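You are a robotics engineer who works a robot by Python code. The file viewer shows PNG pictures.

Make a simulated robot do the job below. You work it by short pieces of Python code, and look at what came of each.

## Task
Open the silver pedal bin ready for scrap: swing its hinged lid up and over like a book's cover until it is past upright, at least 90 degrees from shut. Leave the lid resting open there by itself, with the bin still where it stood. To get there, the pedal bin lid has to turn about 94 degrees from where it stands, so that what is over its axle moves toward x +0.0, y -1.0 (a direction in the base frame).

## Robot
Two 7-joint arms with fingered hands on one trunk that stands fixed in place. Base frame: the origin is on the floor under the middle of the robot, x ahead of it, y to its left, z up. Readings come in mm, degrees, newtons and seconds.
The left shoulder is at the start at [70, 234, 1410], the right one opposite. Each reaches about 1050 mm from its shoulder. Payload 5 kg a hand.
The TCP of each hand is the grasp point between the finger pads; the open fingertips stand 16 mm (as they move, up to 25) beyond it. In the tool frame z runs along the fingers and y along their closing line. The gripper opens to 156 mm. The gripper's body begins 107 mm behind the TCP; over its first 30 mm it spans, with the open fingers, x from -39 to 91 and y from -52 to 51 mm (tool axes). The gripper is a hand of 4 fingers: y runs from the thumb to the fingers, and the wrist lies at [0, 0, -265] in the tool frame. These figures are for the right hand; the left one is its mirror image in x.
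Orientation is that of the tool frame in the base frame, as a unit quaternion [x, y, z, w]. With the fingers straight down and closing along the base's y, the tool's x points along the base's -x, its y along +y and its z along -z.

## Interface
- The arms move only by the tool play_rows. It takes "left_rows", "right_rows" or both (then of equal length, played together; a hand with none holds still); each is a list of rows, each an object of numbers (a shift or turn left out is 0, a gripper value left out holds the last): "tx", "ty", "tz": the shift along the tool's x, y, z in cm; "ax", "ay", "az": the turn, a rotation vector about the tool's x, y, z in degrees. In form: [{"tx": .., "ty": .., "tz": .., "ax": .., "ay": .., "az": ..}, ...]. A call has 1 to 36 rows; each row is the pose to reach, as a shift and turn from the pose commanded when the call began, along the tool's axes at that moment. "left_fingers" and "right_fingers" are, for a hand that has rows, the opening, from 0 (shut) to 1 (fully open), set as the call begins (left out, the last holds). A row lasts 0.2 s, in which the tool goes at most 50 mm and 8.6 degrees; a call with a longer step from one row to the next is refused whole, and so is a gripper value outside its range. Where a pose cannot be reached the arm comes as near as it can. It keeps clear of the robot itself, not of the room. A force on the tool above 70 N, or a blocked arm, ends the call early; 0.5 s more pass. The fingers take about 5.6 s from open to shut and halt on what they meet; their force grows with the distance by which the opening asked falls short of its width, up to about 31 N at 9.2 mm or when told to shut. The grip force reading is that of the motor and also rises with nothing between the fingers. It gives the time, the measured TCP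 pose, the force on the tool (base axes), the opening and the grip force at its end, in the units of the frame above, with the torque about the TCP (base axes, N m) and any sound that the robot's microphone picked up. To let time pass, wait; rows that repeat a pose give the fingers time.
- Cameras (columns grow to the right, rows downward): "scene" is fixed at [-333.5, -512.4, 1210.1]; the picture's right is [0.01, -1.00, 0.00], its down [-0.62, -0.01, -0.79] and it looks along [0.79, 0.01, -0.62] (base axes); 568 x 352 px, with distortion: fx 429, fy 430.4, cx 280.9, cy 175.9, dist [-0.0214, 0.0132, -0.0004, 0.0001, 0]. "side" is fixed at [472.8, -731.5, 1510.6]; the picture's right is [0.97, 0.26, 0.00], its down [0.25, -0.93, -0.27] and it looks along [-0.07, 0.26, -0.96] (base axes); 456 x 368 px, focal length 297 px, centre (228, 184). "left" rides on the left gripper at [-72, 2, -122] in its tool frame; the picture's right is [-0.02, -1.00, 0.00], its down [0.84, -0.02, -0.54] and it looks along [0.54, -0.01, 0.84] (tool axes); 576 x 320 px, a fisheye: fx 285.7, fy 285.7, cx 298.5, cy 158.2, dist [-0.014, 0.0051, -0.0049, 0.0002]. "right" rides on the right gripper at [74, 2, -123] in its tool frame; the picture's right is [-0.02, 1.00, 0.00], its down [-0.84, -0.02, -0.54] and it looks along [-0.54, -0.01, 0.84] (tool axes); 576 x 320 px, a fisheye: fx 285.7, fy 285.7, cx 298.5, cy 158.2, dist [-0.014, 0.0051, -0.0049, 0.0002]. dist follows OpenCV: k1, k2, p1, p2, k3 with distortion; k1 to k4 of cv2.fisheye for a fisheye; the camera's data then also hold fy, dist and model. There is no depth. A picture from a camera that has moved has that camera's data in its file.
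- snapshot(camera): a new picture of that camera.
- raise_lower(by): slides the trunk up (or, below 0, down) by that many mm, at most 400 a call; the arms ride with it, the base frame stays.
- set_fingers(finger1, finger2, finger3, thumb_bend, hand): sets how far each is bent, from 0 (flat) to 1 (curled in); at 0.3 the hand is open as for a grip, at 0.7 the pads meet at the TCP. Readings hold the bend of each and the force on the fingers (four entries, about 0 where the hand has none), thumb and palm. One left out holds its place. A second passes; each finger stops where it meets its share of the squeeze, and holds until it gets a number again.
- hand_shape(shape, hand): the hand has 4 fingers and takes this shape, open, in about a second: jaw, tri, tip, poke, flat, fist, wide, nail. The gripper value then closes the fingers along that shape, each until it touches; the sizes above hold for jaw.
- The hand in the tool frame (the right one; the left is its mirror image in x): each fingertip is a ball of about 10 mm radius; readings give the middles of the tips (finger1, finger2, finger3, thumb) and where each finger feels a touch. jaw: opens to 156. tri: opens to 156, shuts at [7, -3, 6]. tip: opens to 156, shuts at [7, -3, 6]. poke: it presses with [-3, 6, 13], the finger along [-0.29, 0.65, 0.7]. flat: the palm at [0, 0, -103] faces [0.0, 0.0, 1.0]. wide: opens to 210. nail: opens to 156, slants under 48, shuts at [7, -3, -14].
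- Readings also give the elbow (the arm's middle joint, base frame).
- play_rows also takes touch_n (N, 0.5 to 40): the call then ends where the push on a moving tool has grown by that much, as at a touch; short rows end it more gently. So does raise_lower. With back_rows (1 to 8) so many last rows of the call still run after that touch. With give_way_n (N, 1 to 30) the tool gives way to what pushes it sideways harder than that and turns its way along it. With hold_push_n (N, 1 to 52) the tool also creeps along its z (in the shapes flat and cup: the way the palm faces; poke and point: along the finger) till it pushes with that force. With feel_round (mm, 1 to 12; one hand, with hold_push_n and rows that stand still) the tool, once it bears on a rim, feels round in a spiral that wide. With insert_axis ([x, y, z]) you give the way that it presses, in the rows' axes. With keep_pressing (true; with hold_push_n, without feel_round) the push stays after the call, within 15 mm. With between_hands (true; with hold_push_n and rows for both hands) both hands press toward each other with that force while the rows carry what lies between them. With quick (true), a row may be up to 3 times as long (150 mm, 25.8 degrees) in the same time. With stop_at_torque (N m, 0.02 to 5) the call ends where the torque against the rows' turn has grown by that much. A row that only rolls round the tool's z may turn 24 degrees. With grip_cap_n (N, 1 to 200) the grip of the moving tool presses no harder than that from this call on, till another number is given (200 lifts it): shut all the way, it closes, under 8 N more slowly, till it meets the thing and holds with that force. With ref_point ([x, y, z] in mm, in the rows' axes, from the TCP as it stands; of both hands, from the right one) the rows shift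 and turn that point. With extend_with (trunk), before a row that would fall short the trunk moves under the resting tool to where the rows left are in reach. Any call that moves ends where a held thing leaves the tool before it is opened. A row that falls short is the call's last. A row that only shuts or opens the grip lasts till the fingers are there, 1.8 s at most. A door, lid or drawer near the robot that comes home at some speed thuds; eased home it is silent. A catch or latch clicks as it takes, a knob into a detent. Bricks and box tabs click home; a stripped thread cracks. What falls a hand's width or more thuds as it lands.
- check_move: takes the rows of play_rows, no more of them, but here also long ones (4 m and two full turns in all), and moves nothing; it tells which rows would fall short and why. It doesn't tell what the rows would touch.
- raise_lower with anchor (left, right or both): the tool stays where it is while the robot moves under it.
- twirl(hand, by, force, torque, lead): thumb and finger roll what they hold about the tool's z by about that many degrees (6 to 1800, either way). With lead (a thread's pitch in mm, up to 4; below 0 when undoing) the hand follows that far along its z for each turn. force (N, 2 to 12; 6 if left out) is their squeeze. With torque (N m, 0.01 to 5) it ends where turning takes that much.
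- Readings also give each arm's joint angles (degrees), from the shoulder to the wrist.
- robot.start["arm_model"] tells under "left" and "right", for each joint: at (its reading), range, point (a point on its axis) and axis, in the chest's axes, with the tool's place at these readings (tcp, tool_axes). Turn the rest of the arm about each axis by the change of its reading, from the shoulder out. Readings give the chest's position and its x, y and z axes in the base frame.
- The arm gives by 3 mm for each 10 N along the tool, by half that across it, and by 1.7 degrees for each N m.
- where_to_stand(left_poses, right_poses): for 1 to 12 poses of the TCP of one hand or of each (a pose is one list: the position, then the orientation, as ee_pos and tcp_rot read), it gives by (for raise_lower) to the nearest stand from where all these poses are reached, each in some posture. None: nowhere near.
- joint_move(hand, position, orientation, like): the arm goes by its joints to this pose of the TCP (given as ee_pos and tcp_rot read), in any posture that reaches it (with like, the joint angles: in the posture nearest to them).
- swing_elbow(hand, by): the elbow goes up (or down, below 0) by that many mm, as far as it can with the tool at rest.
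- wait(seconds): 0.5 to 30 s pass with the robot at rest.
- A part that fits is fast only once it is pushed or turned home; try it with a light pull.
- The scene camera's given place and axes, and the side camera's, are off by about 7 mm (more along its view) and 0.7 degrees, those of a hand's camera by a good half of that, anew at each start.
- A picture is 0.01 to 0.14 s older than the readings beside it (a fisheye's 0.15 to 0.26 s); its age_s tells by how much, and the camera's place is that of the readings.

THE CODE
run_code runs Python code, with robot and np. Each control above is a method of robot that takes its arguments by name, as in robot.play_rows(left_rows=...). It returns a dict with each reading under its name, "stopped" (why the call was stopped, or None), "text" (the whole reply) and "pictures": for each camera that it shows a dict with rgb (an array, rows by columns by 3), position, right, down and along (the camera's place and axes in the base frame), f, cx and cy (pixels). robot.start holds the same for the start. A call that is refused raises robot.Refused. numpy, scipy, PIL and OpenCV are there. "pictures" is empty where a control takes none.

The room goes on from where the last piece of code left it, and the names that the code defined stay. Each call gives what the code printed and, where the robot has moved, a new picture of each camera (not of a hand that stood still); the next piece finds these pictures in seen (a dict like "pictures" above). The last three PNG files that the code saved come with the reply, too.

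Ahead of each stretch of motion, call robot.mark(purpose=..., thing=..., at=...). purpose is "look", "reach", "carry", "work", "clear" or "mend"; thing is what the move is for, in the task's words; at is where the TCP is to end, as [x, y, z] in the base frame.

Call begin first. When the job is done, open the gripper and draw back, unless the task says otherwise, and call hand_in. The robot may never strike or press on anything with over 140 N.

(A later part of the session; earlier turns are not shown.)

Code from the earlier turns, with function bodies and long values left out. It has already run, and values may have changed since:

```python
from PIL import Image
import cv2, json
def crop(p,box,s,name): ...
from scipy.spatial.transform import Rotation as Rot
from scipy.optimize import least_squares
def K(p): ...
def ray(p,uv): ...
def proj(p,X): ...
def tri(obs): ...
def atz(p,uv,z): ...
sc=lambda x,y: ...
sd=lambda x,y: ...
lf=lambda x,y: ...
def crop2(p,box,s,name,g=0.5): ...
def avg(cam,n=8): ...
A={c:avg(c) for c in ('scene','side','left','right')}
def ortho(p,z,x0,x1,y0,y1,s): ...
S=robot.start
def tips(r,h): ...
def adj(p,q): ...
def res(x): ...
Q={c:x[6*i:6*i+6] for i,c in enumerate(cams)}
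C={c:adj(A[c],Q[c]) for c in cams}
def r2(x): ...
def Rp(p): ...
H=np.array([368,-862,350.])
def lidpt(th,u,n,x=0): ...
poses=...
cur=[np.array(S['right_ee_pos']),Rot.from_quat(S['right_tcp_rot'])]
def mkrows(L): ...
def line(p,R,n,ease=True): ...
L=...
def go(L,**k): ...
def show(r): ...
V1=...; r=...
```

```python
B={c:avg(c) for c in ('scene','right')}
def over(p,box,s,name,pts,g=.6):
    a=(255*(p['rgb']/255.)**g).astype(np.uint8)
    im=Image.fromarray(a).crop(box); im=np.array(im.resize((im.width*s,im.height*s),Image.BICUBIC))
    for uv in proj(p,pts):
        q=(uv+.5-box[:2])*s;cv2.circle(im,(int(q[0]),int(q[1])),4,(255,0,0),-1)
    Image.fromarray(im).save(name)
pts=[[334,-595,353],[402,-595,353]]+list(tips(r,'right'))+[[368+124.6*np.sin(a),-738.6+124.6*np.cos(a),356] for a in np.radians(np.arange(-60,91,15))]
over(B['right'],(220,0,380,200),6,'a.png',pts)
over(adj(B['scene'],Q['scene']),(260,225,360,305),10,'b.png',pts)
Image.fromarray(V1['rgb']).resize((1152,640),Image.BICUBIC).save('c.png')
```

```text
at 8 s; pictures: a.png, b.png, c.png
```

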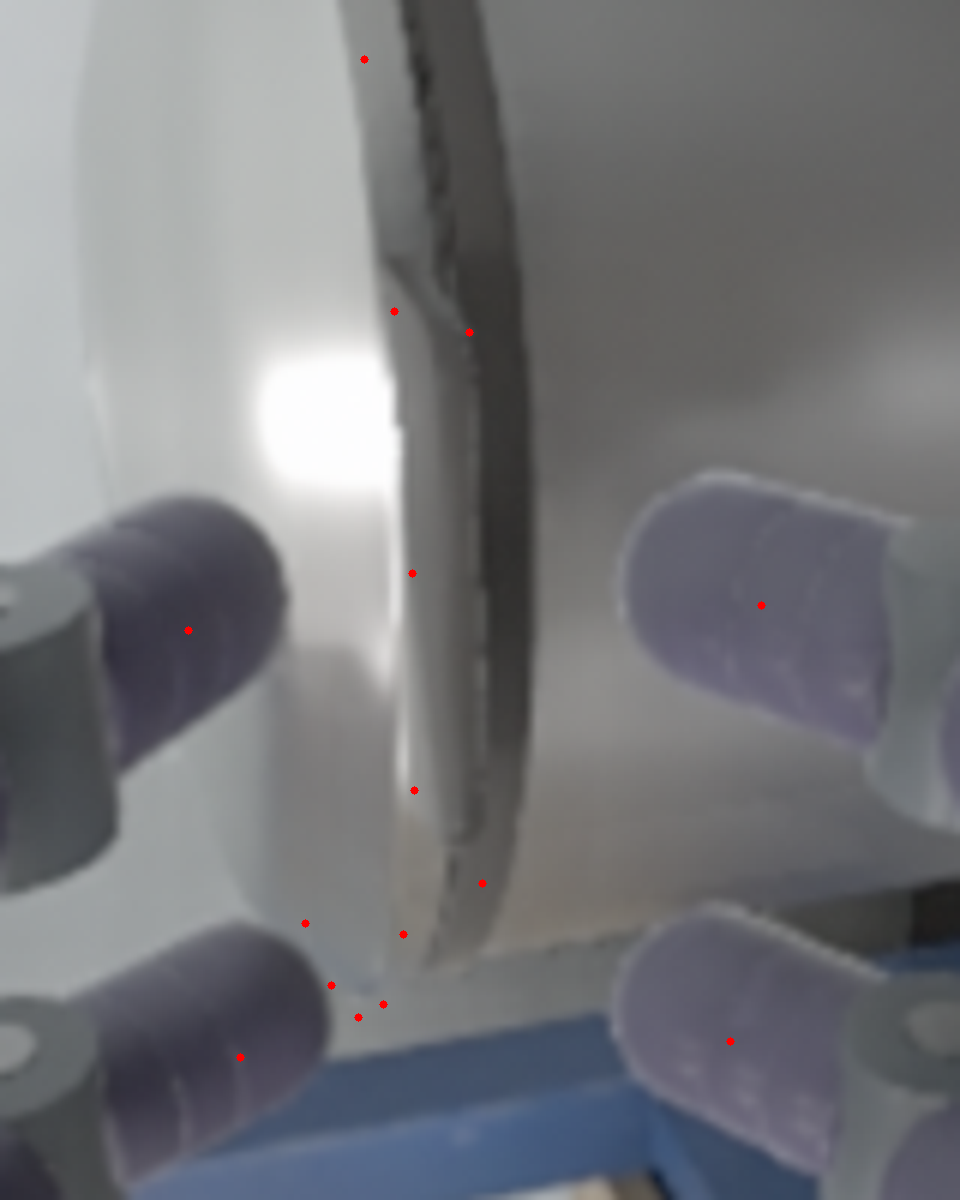

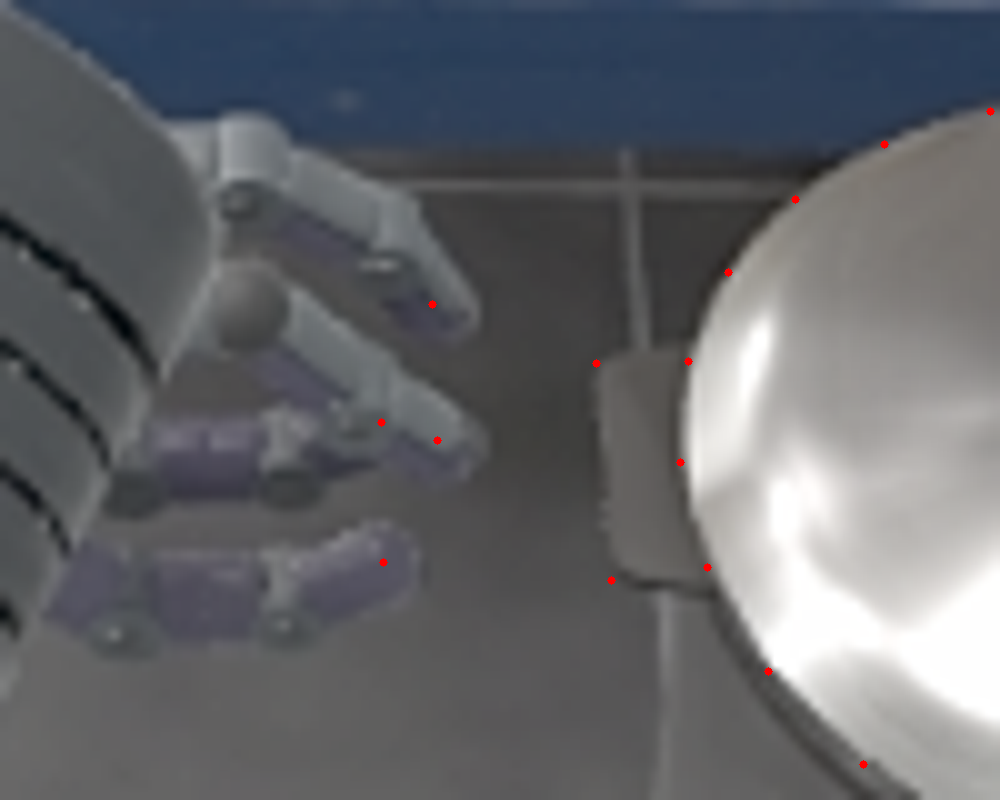

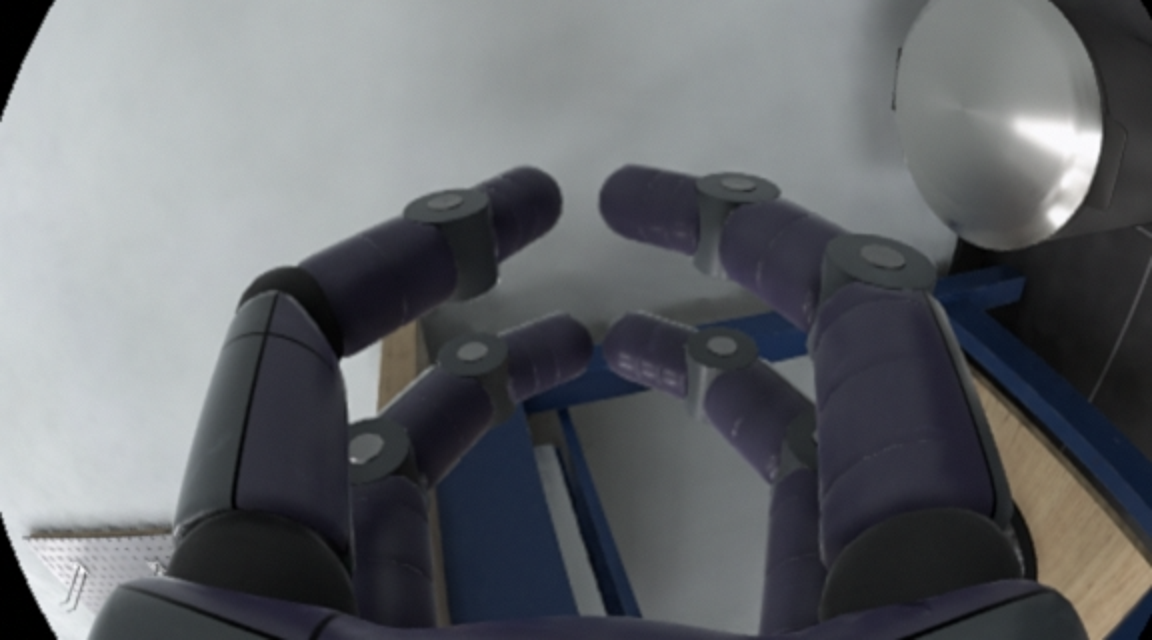

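```python
Cs=adj(B['scene'],Q['scene'])
print('hinge',tri([(Cs,sc(850,412)),(V1,(449.5,23.5))]),tri([(Cs,sc(812,277)),(V1,(446,54.5))]))
print('tab',tri([(Cs,sc(190,404)),(V1,(563,63))]),tri([(Cs,sc(180,278)),(V1,(555,102.5))]))
robot.mark(purpose='reach',thing='pedal bin lid',at=[368,-603,356])
L=line([368,-580,356],Rp(15),3,False)+[(np.array([368,y,355.]),Rp(15)) for y in (-589,-597,-603)]
r=go(L,right_fingers=0.11,touch_n=3)
B={c:avg(c,4) for c in ('scene','right')}
pts=[[334,-597,353],[402,-597,353]]+list(tips(r,'right'))
over(B['right'],(220,30,380,220),5,'a.png',pts)
over(adj(B['scene'],Q['scene']),(280,225,380,305),10,'b.png',pts)
```

```text
hinge (array([ 329.7 , -862.08,  364.71]), [3.2, 3.2]) (array([ 396.96, -862.19,  366.05]), [1.9, 1.9])
tab (array([ 329.67, -598.2 ,  364.51]), [3.4, 3.4]) (array([ 390.53, -595.71,  367.97]), [1.5, 1.5])
time_s: 11.2
left_ee_pos: [533.1, -11.9, 353.3]
right_ee_pos: [367.6, -603.4, 355.9]
right_tcp_rot: [0.0, 0.794, -0.608, -0.002]
right_ft_force: [-0.7, -0.7, 0.2]
right_wrist_torque: [0.02, -0.02, -0.03]
right_width: 16.9
right_finger_force: 0.1
right_shape: jaw
right_bend: [0.66, 0.66, 0.66, 0.66]
right_finger forces: [0.1, 0.1, 0.1, 0.1, 0.1, 0.1]
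right_fingertips: [[21.6, 18.4, 6.3], [-21.8, 18.0, 6.2], [-22.4, -17.9, 6.0], [21.7, -18.6, 6.2]]
right_joint angles: [0.2, 42.4, -55.0, 69.7, -18.0, -97.0, -33.1]
right_elbow: [88.2, -448.5, 731.8]
right joints allow a turn about the tool's z of: [220.0, -150.0]
trunk travel left (down, up): [-395.0, 545.0]
chest position: [0.4, -0.0, 1009.1]
chest axes: [[1.0, 0.0, -0.0001], [0.0, 1.0, 0.0002], [0.0001, -0.0002, 1.0]]
at 11 s; pictures: scene, right, side, a.png, b.png
```

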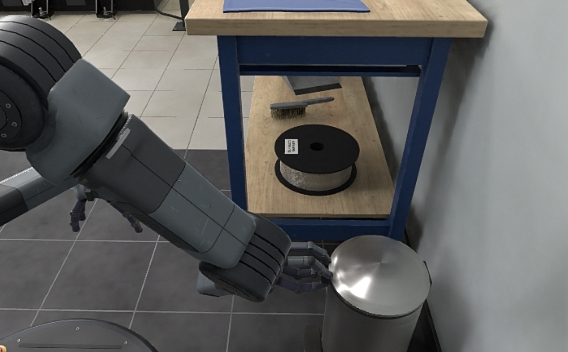

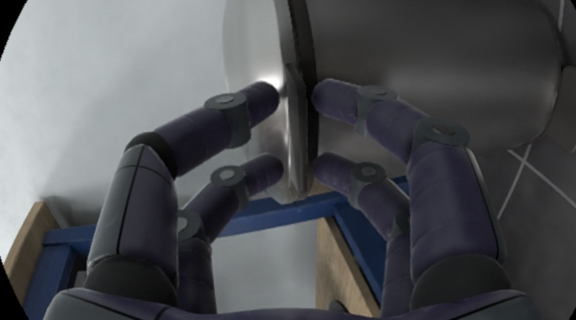

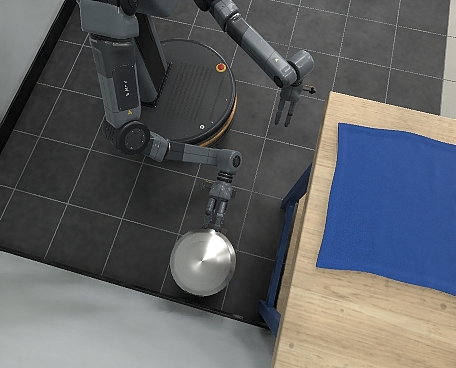

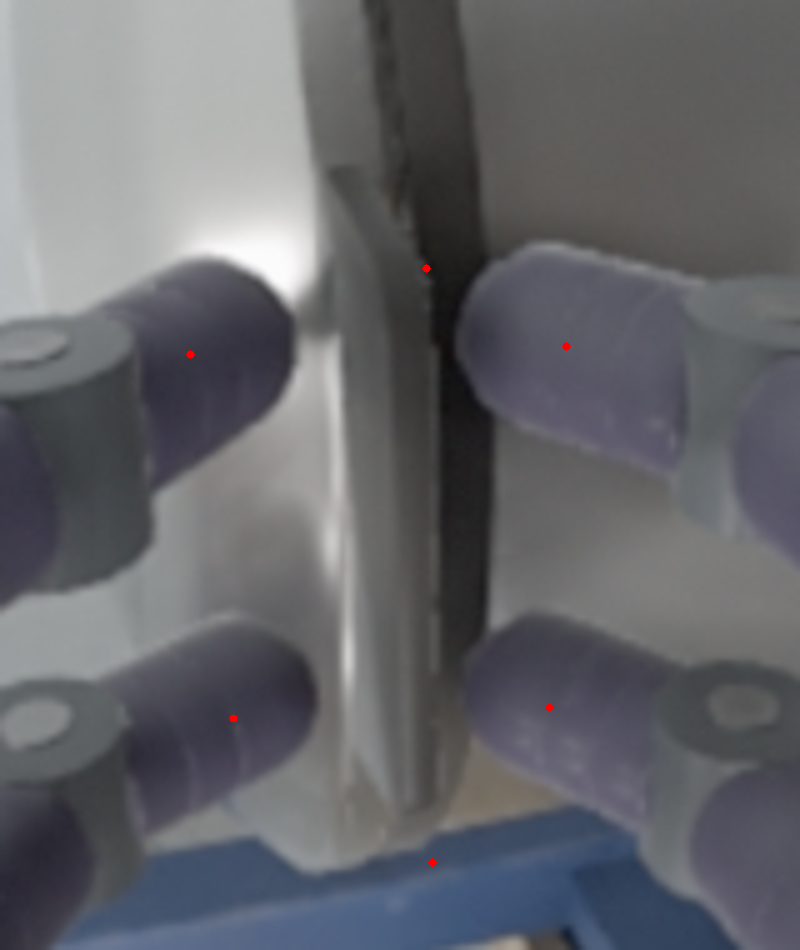

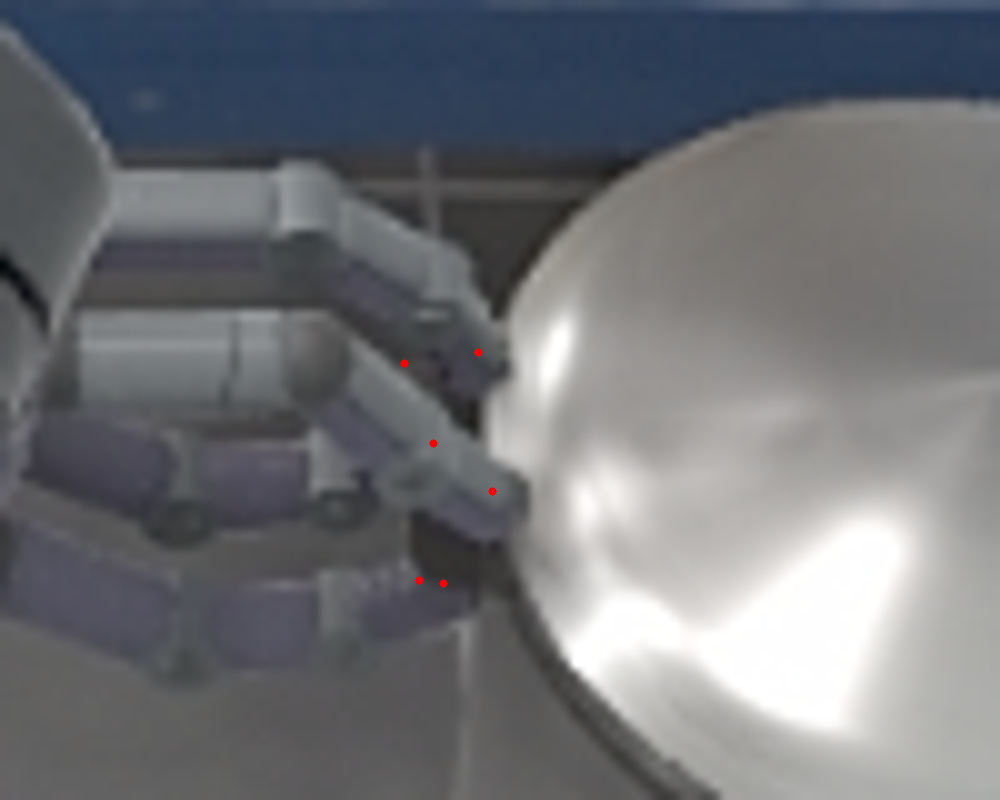

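```python
G0=B
def pitch(th): return 15+53*np.sin(np.pi/2*min(th,98)/98)
def arc(th,u0=257.5):
    p=pitch(th);rel=np.radians(p-th);R=Rp(p)
    s=np.sqrt(np.sin(rel)**2+.003)
    mid=lidpt(th,u0-18*s,3.5)
    return mid-R.apply([0,0,6.]),R
print(arc(0)[0],cur[0])
robot.mark(purpose='work',thing='pedal bin lid',at=[float(a) for a in arc(48)[0]])
r=go([arc(t) for t in (1,2.5,5,8,12,16,20,24,28,32,36,40,44,47,48)])
B={c:avg(c,4) for c in ('scene','right','side')}
def lidpts(th): return [lidpt(th,265,3,-34),lidpt(th,265,3,34),lidpt(th,123.4,40)]+[lidpt(th,123.4+124.6*np.cos(a),6,124.6*np.sin(a)) for a in np.radians(np.arange(0,360,20))]
pts=lidpts(47)+list(tips(r,'right'))
over(B['right'],(220,30,380,220),5,'a.png',pts)
over(adj(B['scene'],Q['scene']),(300,140,460,340),5,'b.png',pts)
```

```text
[ 368.   -603.47  355.05] [ 368. -603.  355.]
time_s: 14.5
left_ee_pos: [533.2, -12.1, 353.2]
right_ee_pos: [369.7, -690.4, 547.2]
right_tcp_rot: [0.0, 0.946, -0.325, -0.002]
right_ft_force: [0.5, 1.3, 0.0]
right_wrist_torque: [0.04, -0.01, 0.03]
right_width: 16.9
right_finger_force: 0.1
right_shape: jaw
right_bend: [0.66, 0.66, 0.66, 0.66]
right_finger forces: [0.5, 0.4, 0.0, 0.1, 0.0, 0.1]
right_fingertips: [[21.6, 18.4, 6.3], [-21.8, 18.0, 6.2], [-22.4, -17.9, 6.0], [21.7, -18.6, 6.2]]
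right_touch: [[21.4, 9.3, 5.2], [-22.3, 9.7, 5.0], -, -]
right_joint angles: [-18.5, 113.3, -41.2, 119.2, 40.6, -55.5, -28.7]
right_elbow: [130.9, -570.6, 1115.0]
right joints allow a turn about the tool's z of: [210.0, -180.0]
trunk travel left (down, up): [-395.0, 545.0]
chest position: [0.2, -0.2, 1009.8]
chest axes: [[1.0, 0.0, -0.0002], [0.0, 1.0, 0.0003], [0.0002, -0.0003, 1.0]]
at 15 s; pictures: scene, right, side, a.png, b.png
```

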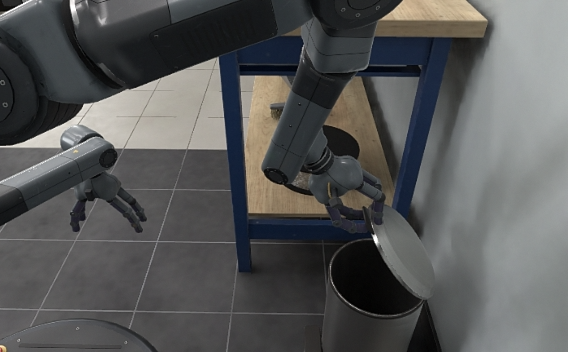

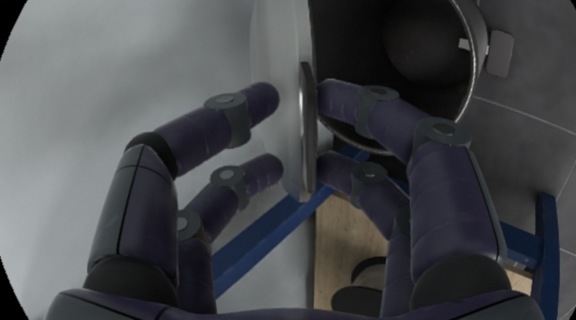

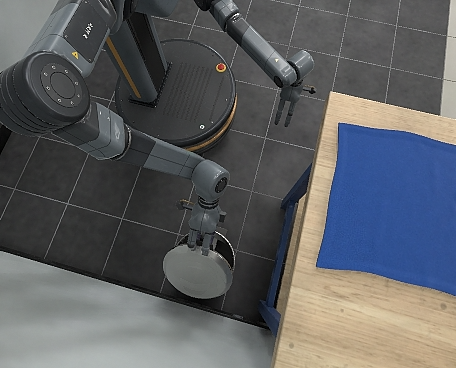

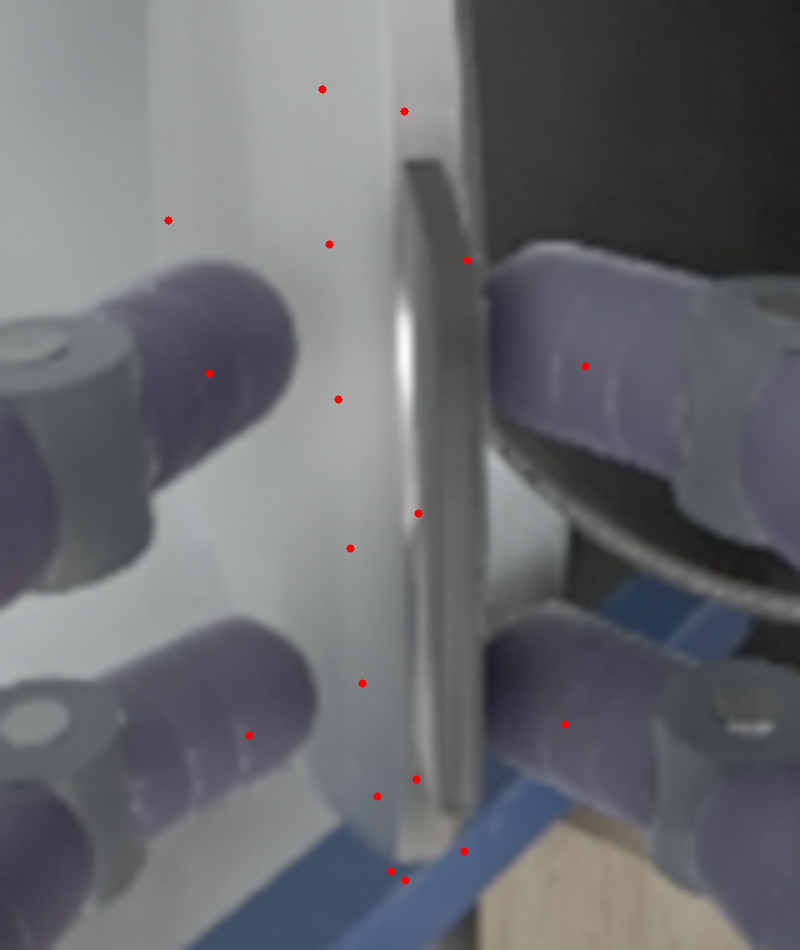

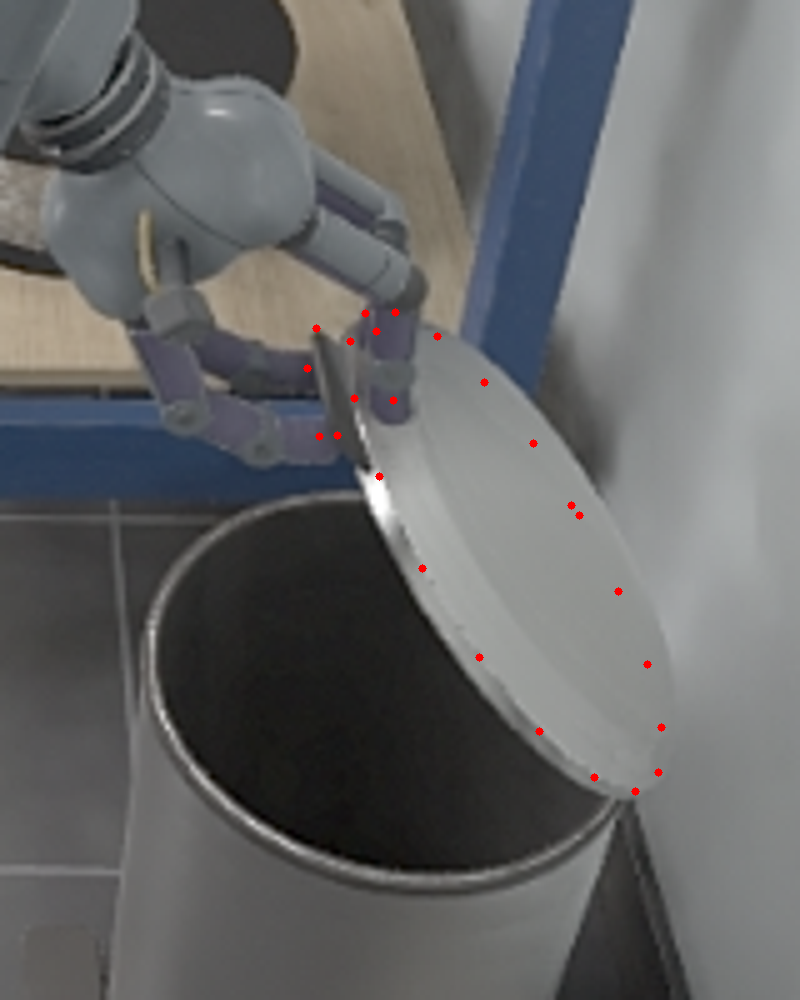

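```python
Cs=adj(B['scene'],Q['scene'])
o_,d_=ray(Cs,(300+403/5-.5,140+285/5-.5));X=o_+d_*(348-o_[0])/d_[0]
kn_=Rot.from_quat(r['right_tcp_rot']).inv().apply(X-r['right_ee_pos']);print(kn_)
for th in (88,94,96,98,100):
    p,R=arc(th);print(th,p,'knuckle',p+R.apply(kn_)-[0,13,0],'tip',p+R.apply([0,-18,6])-[0,10,0])
print('wall base',atz(C['left'],proj(A['left'],[550,500-2*724,0])[0],0),atz(C['right'],proj(A['right'],[580,500-2*719,0])[0],0))
for z in (70,80,100):print(z,atz(C['left'],proj(A['left'],[550,500-2*775,0])[0],z),atz(C['right'],proj(A['right'],[580,500-2*741,0])[0],z),atz(C['side'],proj(A['side'],[300,500-2*722,0])[0],z))
print(robot.check_move(right_rows=mkrows([arc(t) for t in range(52,101,4)]))['text'])
```

```text
[ 21.96 -54.94 -49.38]
88 [ 368.   -854.42  606.57] knuckle [ 346.04 -899.08  673.32] tip [ 368.   -883.34  607.98]
94 [ 368.   -880.64  604.22] knuckle [ 346.04 -925.95  670.65] tip [ 368.   -909.57  605.44]
96 [ 368.   -889.26  602.82] knuckle [ 346.04 -934.67  669.19] tip [ 368.   -918.19  604.01]
98 [ 368.  -897.8  601.1] knuckle [ 346.04 -943.24  667.47] tip [ 368.   -926.73  602.28]
100 [ 368.   -906.25  599.1 ] knuckle [ 346.04 -951.69  665.46] tip [ 368.   -935.19  600.28]
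wall base [ 545.69 -937.32    0.  ] [ 587.57 -935.47    0.  ]
70 [ 550.48 -956.63   70.  ] [ 576.27 -945.44   70.  ] [ 300.63 -947.95   70.  ]
80 [ 551.2  -944.98   80.  ] [ 574.66 -940.58   80.  ] [ 301.85 -946.43   80.  ]
100 [ 552.64 -921.66  100.  ] [ 571.44 -930.84  100.  ] [ 304.27 -943.38  100.  ]
every row is in reach
right fingertips at the last pose, as now bent (base frame): [[347.0, -892.0, 587.0], [391.0, -892.0, 587.0], [391.0, -926.0, 600.0], [347.0, -926.0, 600.0]]
at 15 s; pictures: scene, side
```

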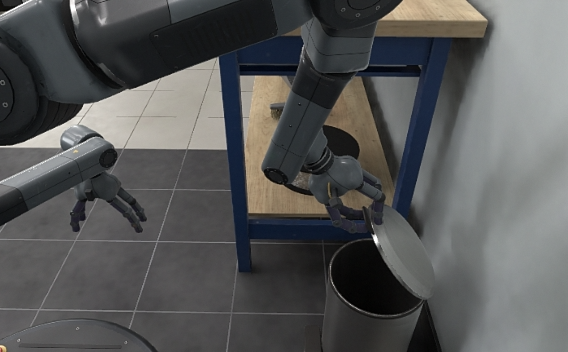

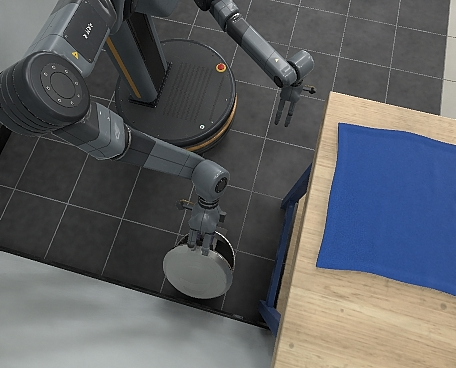

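```python
robot.mark(purpose='work',thing='pedal bin lid',at=[float(a) for a in arc(96)[0]])
r=go([arc(t) for t in (50,53,57,61,65,69,73,77,81,84,87,89)])
if r['stopped'] is None and np.linalg.norm(r['right_ft_force'])<4:
    r=go([arc(t) for t in (91,93,94.5,96)],touch_n=2.5)
B={c:avg(c,4) for c in ('scene','right','side')}
pts=lidpts(96)+list(tips(r,'right'))
over(B['right'],(220,30,380,220),5,'a.png',pts)
over(adj(B['scene'],Q['scene']),(310,140,490,340),5,'b.png',pts)
over(adj(B['side'],Q['side']),(140,210,270,350),7,'c.png',pts)
```

```text
time_s: 17.4
left_ee_pos: [533.2, -12.0, 353.2]
right_ee_pos: [367.8, -858.6, 605.7]
right_tcp_rot: [0.002, 0.981, -0.195, 0.001]
right_ft_force: [0.1, -0.3, -0.2]
right_wrist_torque: [-0.01, -0.01, 0.02]
right_width: 17.0
right_finger_force: 0.1
right_shape: jaw
right_bend: [0.66, 0.66, 0.66, 0.66]
right_finger forces: [0.0, 0.1, 0.0, 0.0, 0.0, 0.1]
right_fingertips: [[21.6, 18.4, 6.3], [-21.8, 18.0, 6.2], [-22.4, -17.9, 6.0], [21.7, -18.6, 6.2]]
right_joint angles: [-11.8, 118.1, -45.1, 94.6, 92.4, -33.7, -83.7]
right_elbow: [123.1, -554.5, 1147.8]
right joints allow a turn about the tool's z of: [260.0, -80.0]
trunk travel left (down, up): [-395.0, 545.0]
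chest position: [0.9, -0.7, 1009.3]
chest axes: [[1.0, 0.0, -0.0001], [0.0, 1.0, 0.0004], [0.0001, -0.0004, 1.0]]
time_s: 19.4
left_ee_pos: [533.1, -11.9, 353.2]
right_ee_pos: [369.0, -887.1, 603.4]
right_tcp_rot: [0.001, 0.982, -0.191, 0.001]
right_ft_force: [-0.7, 1.4, 0.5]
right_wrist_torque: [0.02, -0.02, 0.0]
right_width: 17.5
right_finger_force: 0.0
right_shape: jaw
right_bend: [0.65, 0.65, 0.66, 0.66]
right_finger forces: [0.5, 1.0, 0.1, 0.1, 0.0, 0.1]
right_fingertips: [[21.6, 18.8, 6.2], [-21.9, 19.3, 7.6], [-22.4, -17.9, 6.0], [21.7, -18.6, 6.2]]
right_touch: [[22.3, 10.8, 9.9], [-21.7, 10.9, 9.1], -, -]
right_joint angles: [-11.0, 113.7, -43.4, 87.9, 95.1, -36.4, -90.8]
right_elbow: [121.0, -565.6, 1123.8]
right joints allow a turn about the tool's z of: [300.0, -80.0]
trunk travel left (down, up): [-395.0, 545.0]
chest position: [0.9, -0.4, 1009.3]
chest axes: [[1.0, 0.0, 0.0], [0.0, 1.0, 0.0001], [0.0, -0.0001, 1.0]]
stopped in row 4 (right hand): the force on the tool changed by as much as was asked; the commanded pose now lies on the row's line, as far along as the tool got
at 19 s; pictures: scene, right, side, a.png, b.png, c.png
```

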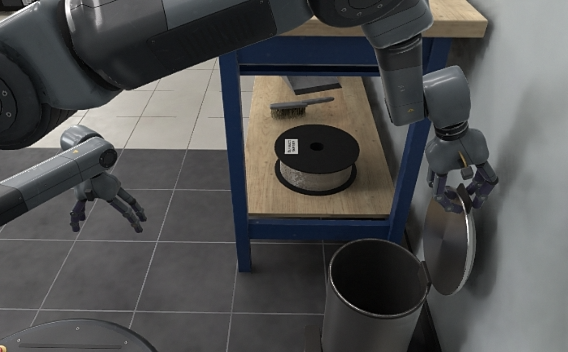

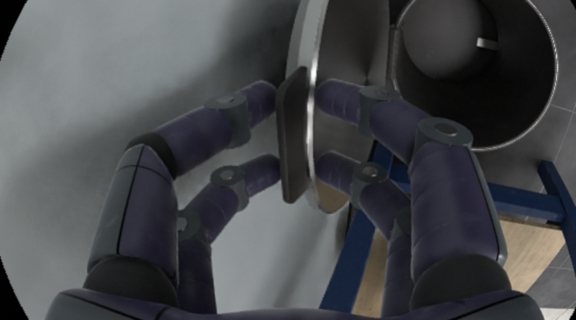

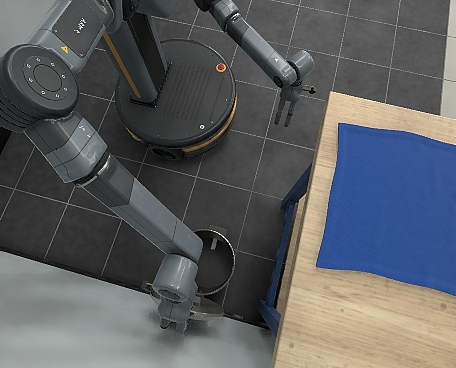

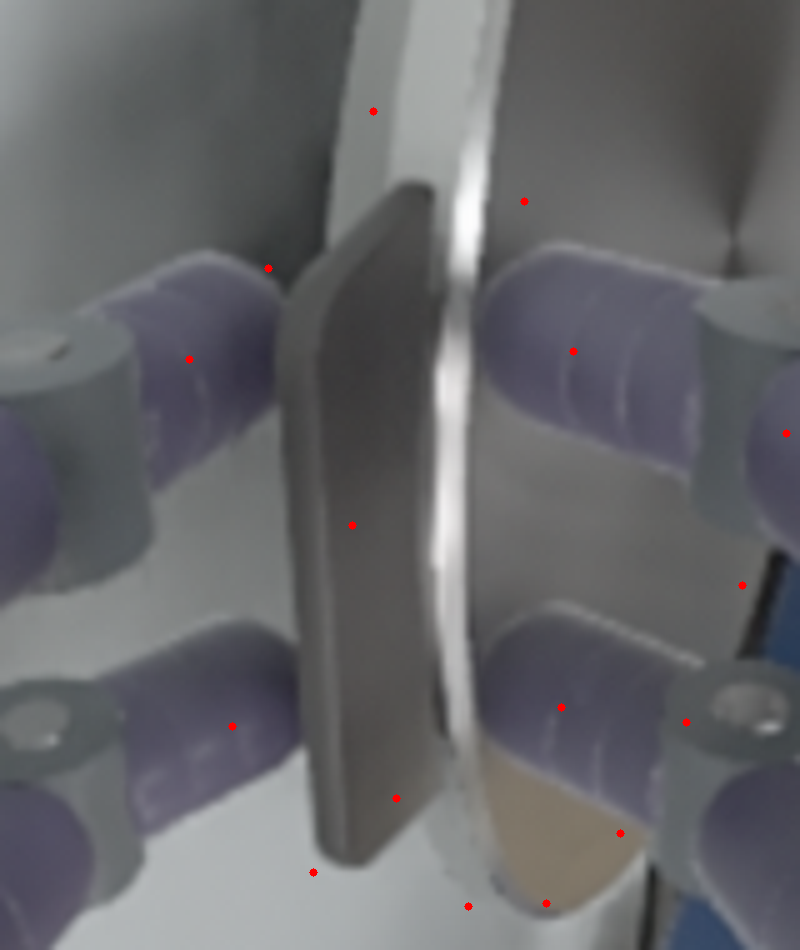

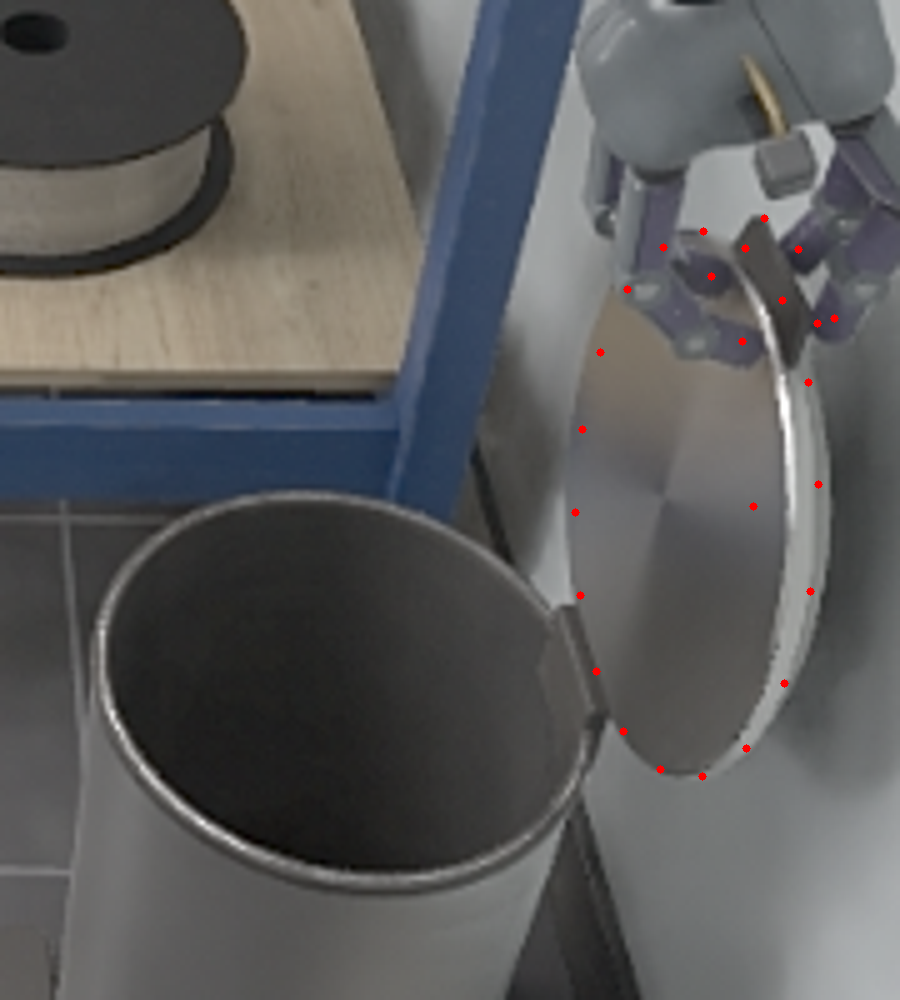

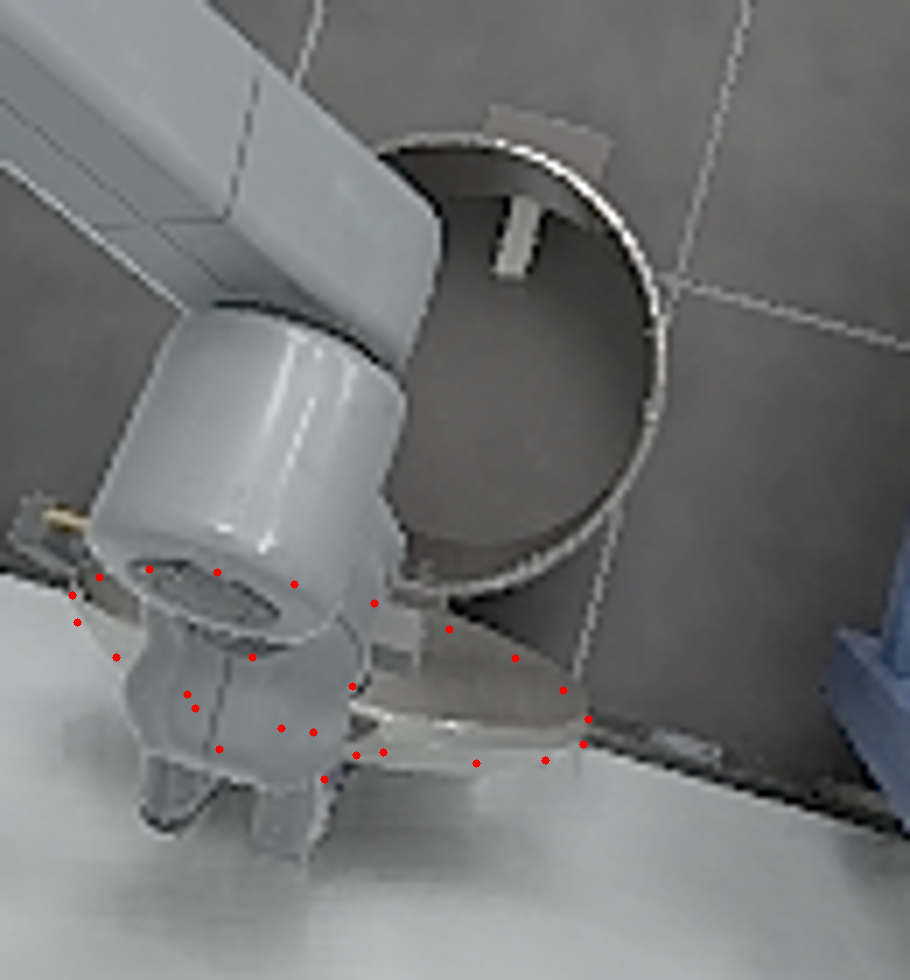

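```python
p0,R0=cur[0].copy(),cur[1]
offs=[(0,0,1),(0,0,4),(0,0,11),(0,0,22),(0,2,38),(0,10,58),(0,28,78),(0,56,95),(0,90,107),(0,120,113),(0,135,115)]
robot.mark(purpose='clear',thing='pedal bin lid',at=[float(a) for a in p0+offs[-1]])
r=go([(p0+np.array(o_),R0) for o_ in offs],right_fingers=0.16)
B={c:avg(c,6) for c in ('scene','right','side')}
pts=lidpts(95)
over(adj(B['scene'],Q['scene']),(310,140,490,340),5,'b.png',pts)
over(adj(B['side'],Q['side']),(140,210,270,350),7,'c.png',pts)
```

```text
time_s: 22.3
left_ee_pos: [534.4, -11.7, 355.0]
right_ee_pos: [369.7, -752.8, 718.6]
right_tcp_rot: [0.001, 0.982, -0.191, 0.0]
right_ft_force: [0.4, 0.7, -0.5]
right_wrist_torque: [-0.01, -0.01, -0.01]
right_width: 24.7
right_finger_force: 0.0
right_shape: jaw
right_bend: [0.63, 0.63, 0.64, 0.64]
right_finger forces: [0.1, 0.0, 0.0, 0.0, 0.0, 0.0]
right_fingertips: [[21.9, 21.6, 6.5], [-22.1, 22.9, 7.2], [-22.0, -22.1, 6.1], [22.7, -22.1, 5.3]]
right_joint angles: [6.1, 134.3, -49.5, 117.4, 93.2, -42.4, -77.2]
right_elbow: [65.1, -502.2, 1237.2]
right joints allow a turn about the tool's z of: [250.0, -90.0]
trunk travel left (down, up): [-395.0, 545.0]
chest position: [0.2, -0.5, 1009.8]
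chest axes: [[1.0, 0.0, -0.0003], [0.0, 1.0, 0.0003], [0.0003, -0.0003, 1.0]]
at 22 s; pictures: scene, right, side, b.png, c.png
```

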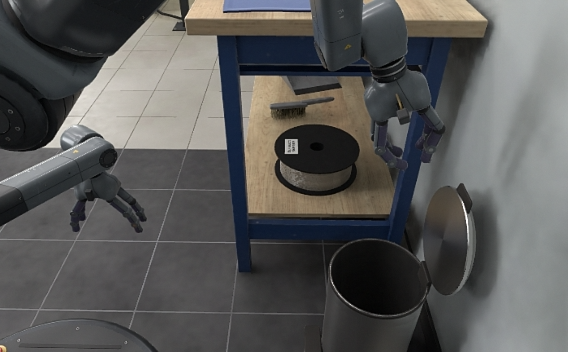

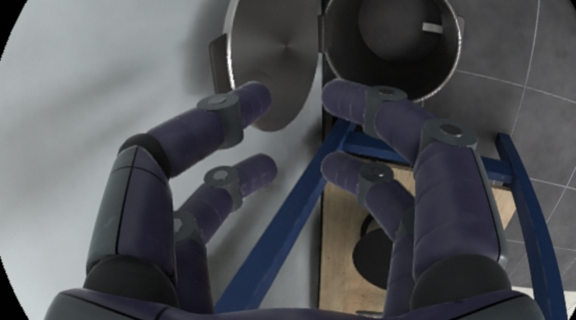

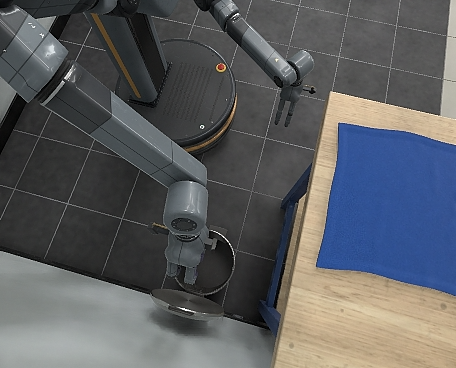

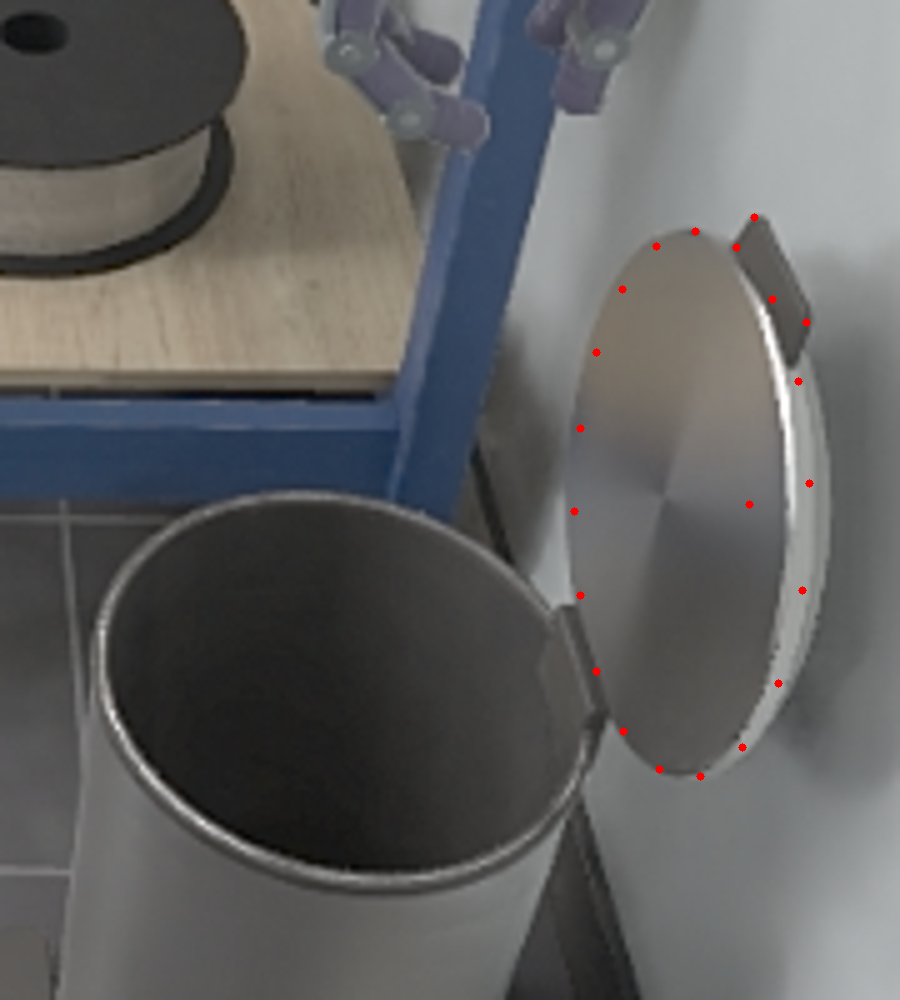

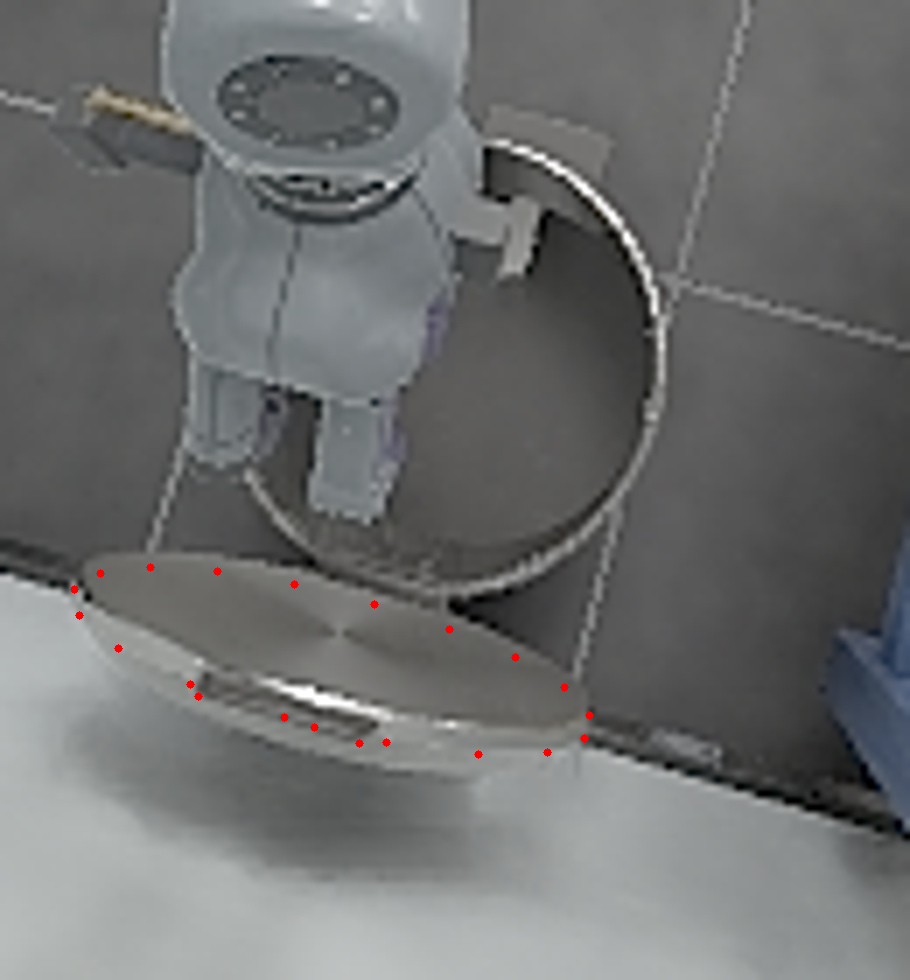

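```python
Cs=adj(B['scene'],Q['scene']);Cd=adj(B['side'],Q['side'])
E2=[(Cs,(310+a/5-.5,140+b/5-.5)) for a,b in [(685,229),(620,280),(583,370),(565,495),(573,600),(620,735),(680,776),(745,740),(780,630),(792,500),(787,400),(762,305)]]
E2+=[(Cd,(140+a/7-.5,210+b/7-.5)) for a,b in [(80,573),(150,551),(250,560),(500,632),(570,680),(593,718),(530,735),(440,722),(320,697),(170,645)]]
def r3(x):
    t=np.radians(x[3]);n=np.array([0,-np.sin(t),np.cos(t)]);u=np.array([0,np.cos(t),np.sin(t)])
    a=np.linspace(0,2*np.pi,4000)[:,None];X=x[:3]+x[4]*(np.cos(a)*u+np.sin(a)*[1,0,0])
    U={id(c):proj(c,X) for c in (Cs,Cd)}
    return [np.linalg.norm(U[id(c)]-uv,axis=1).min() for c,uv in E2]
o=least_squares(r3,[368,-870,473,92,123],diff_step=1e-4);print(o.x,np.abs(o.fun).max())
print('pedal corner',atz(Cd,sd(620,195),20),atz(Cd,(140+612/7-.5,210+137/7-.5),20))
```

```text
[ 365.28 -871.55  475.74   94.02  124.75] 1.380633743927044
pedal corner [ 411.54 -560.75   20.  ] [ 411.45 -561.79   20.  ]
at 22 s; pictures: none, as the robot has not moved
```

```python
L=line([410,-610,700],cur[1],9)
c=robot.check_move(right_rows=mkrows(L))['text'];print(c)
if c.startswith('every row'):
    robot.mark(purpose='clear',thing='pedal bin lid',at=[410,-610,700])
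    r=go(L,right_fingers=1.0)
B={c:avg(c,4) for c in ('scene','side')}
over(adj(B['scene'],Q['scene']),(310,140,490,340),5,'b.png',lidpts(95))
```

```text
every row is in reach
right fingertips at the last pose, as now bent (base frame): [[387.0, -592.0, 686.0], [431.0, -591.0, 685.0], [431.0, -633.0, 703.0], [387.0, -633.0, 703.0]]
time_s: 24.5
left_ee_pos: [534.3, -11.6, 355.2]
right_ee_pos: [408.8, -608.6, 699.7]
right_tcp_rot: [0.001, 0.981, -0.192, 0.0]
right_ft_force: [-0.1, -0.7, -1.3]
right_wrist_torque: [0.01, -0.04, 0.02]
right_width: 156.0
right_finger_force: 0.0
right_shape: jaw
right_bend: [0.3, 0.3, 0.3, 0.3]
right_finger forces: [0.0, 0.0, 0.0, 0.0, 0.0, 0.0]
right_fingertips: [[21.7, 87.9, 5.6], [-22.5, 88.3, 5.9], [-22.5, -87.9, 6.9], [22.7, -88.5, 6.5]]
right_joint angles: [4.3, 131.6, -38.1, 131.3, 82.8, -52.2, -55.0]
right_elbow: [78.6, -509.3, 1226.9]
right joints allow a turn about the tool's z of: [230.0, -110.0]
trunk travel left (down, up): [-395.0, 545.0]
chest position: [0.3, 0.2, 1009.0]
chest axes: [[1.0, 0.0, -0.0001], [0.0, 1.0, 0.0001], [0.0001, -0.0001, 1.0]]
at 24 s; pictures: scene, right, side, b.png
```

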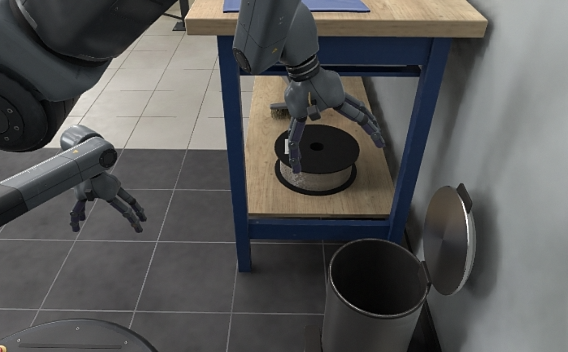

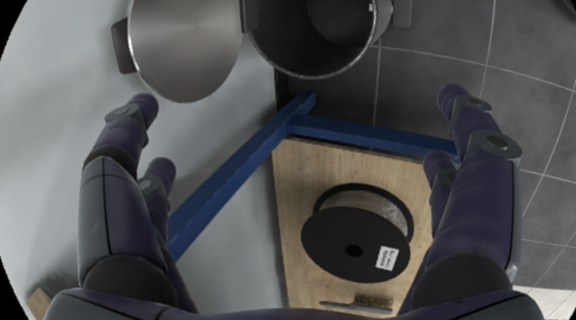

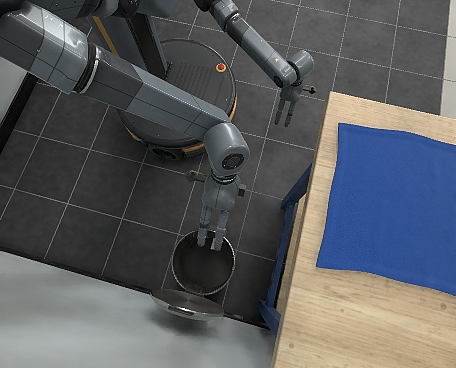

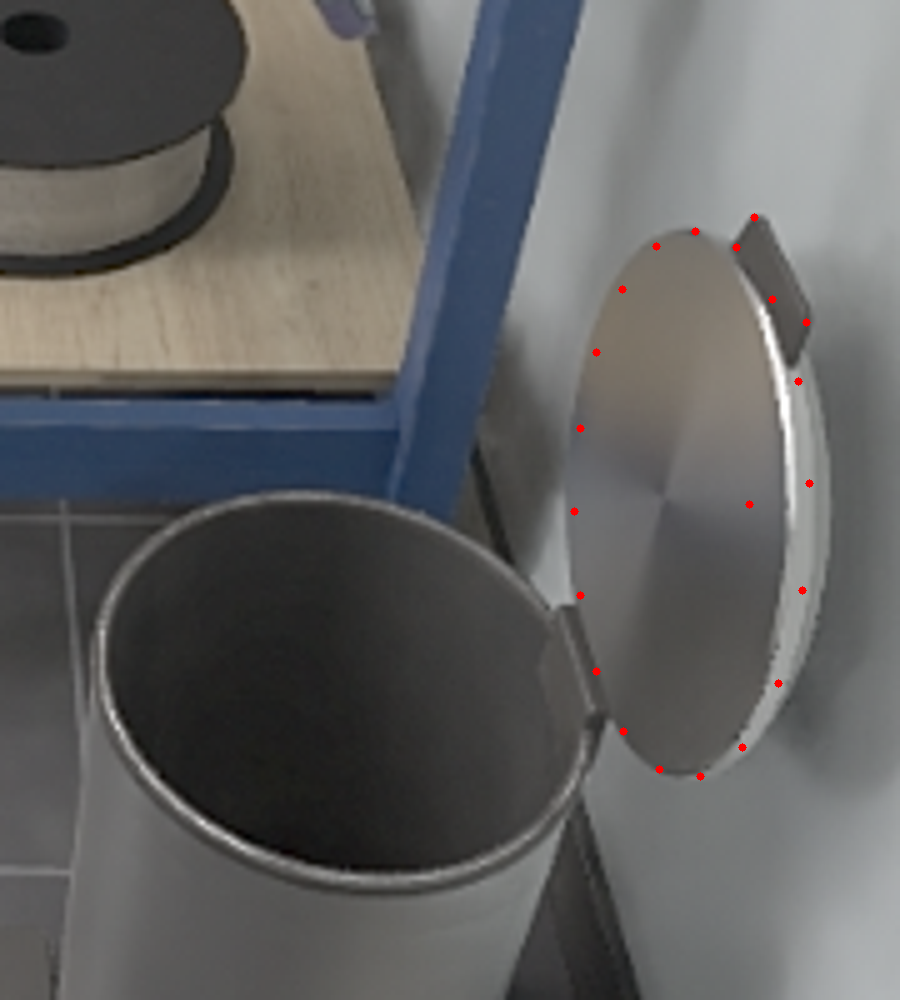

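Request:
hand_in()

```text
Handed in.
```

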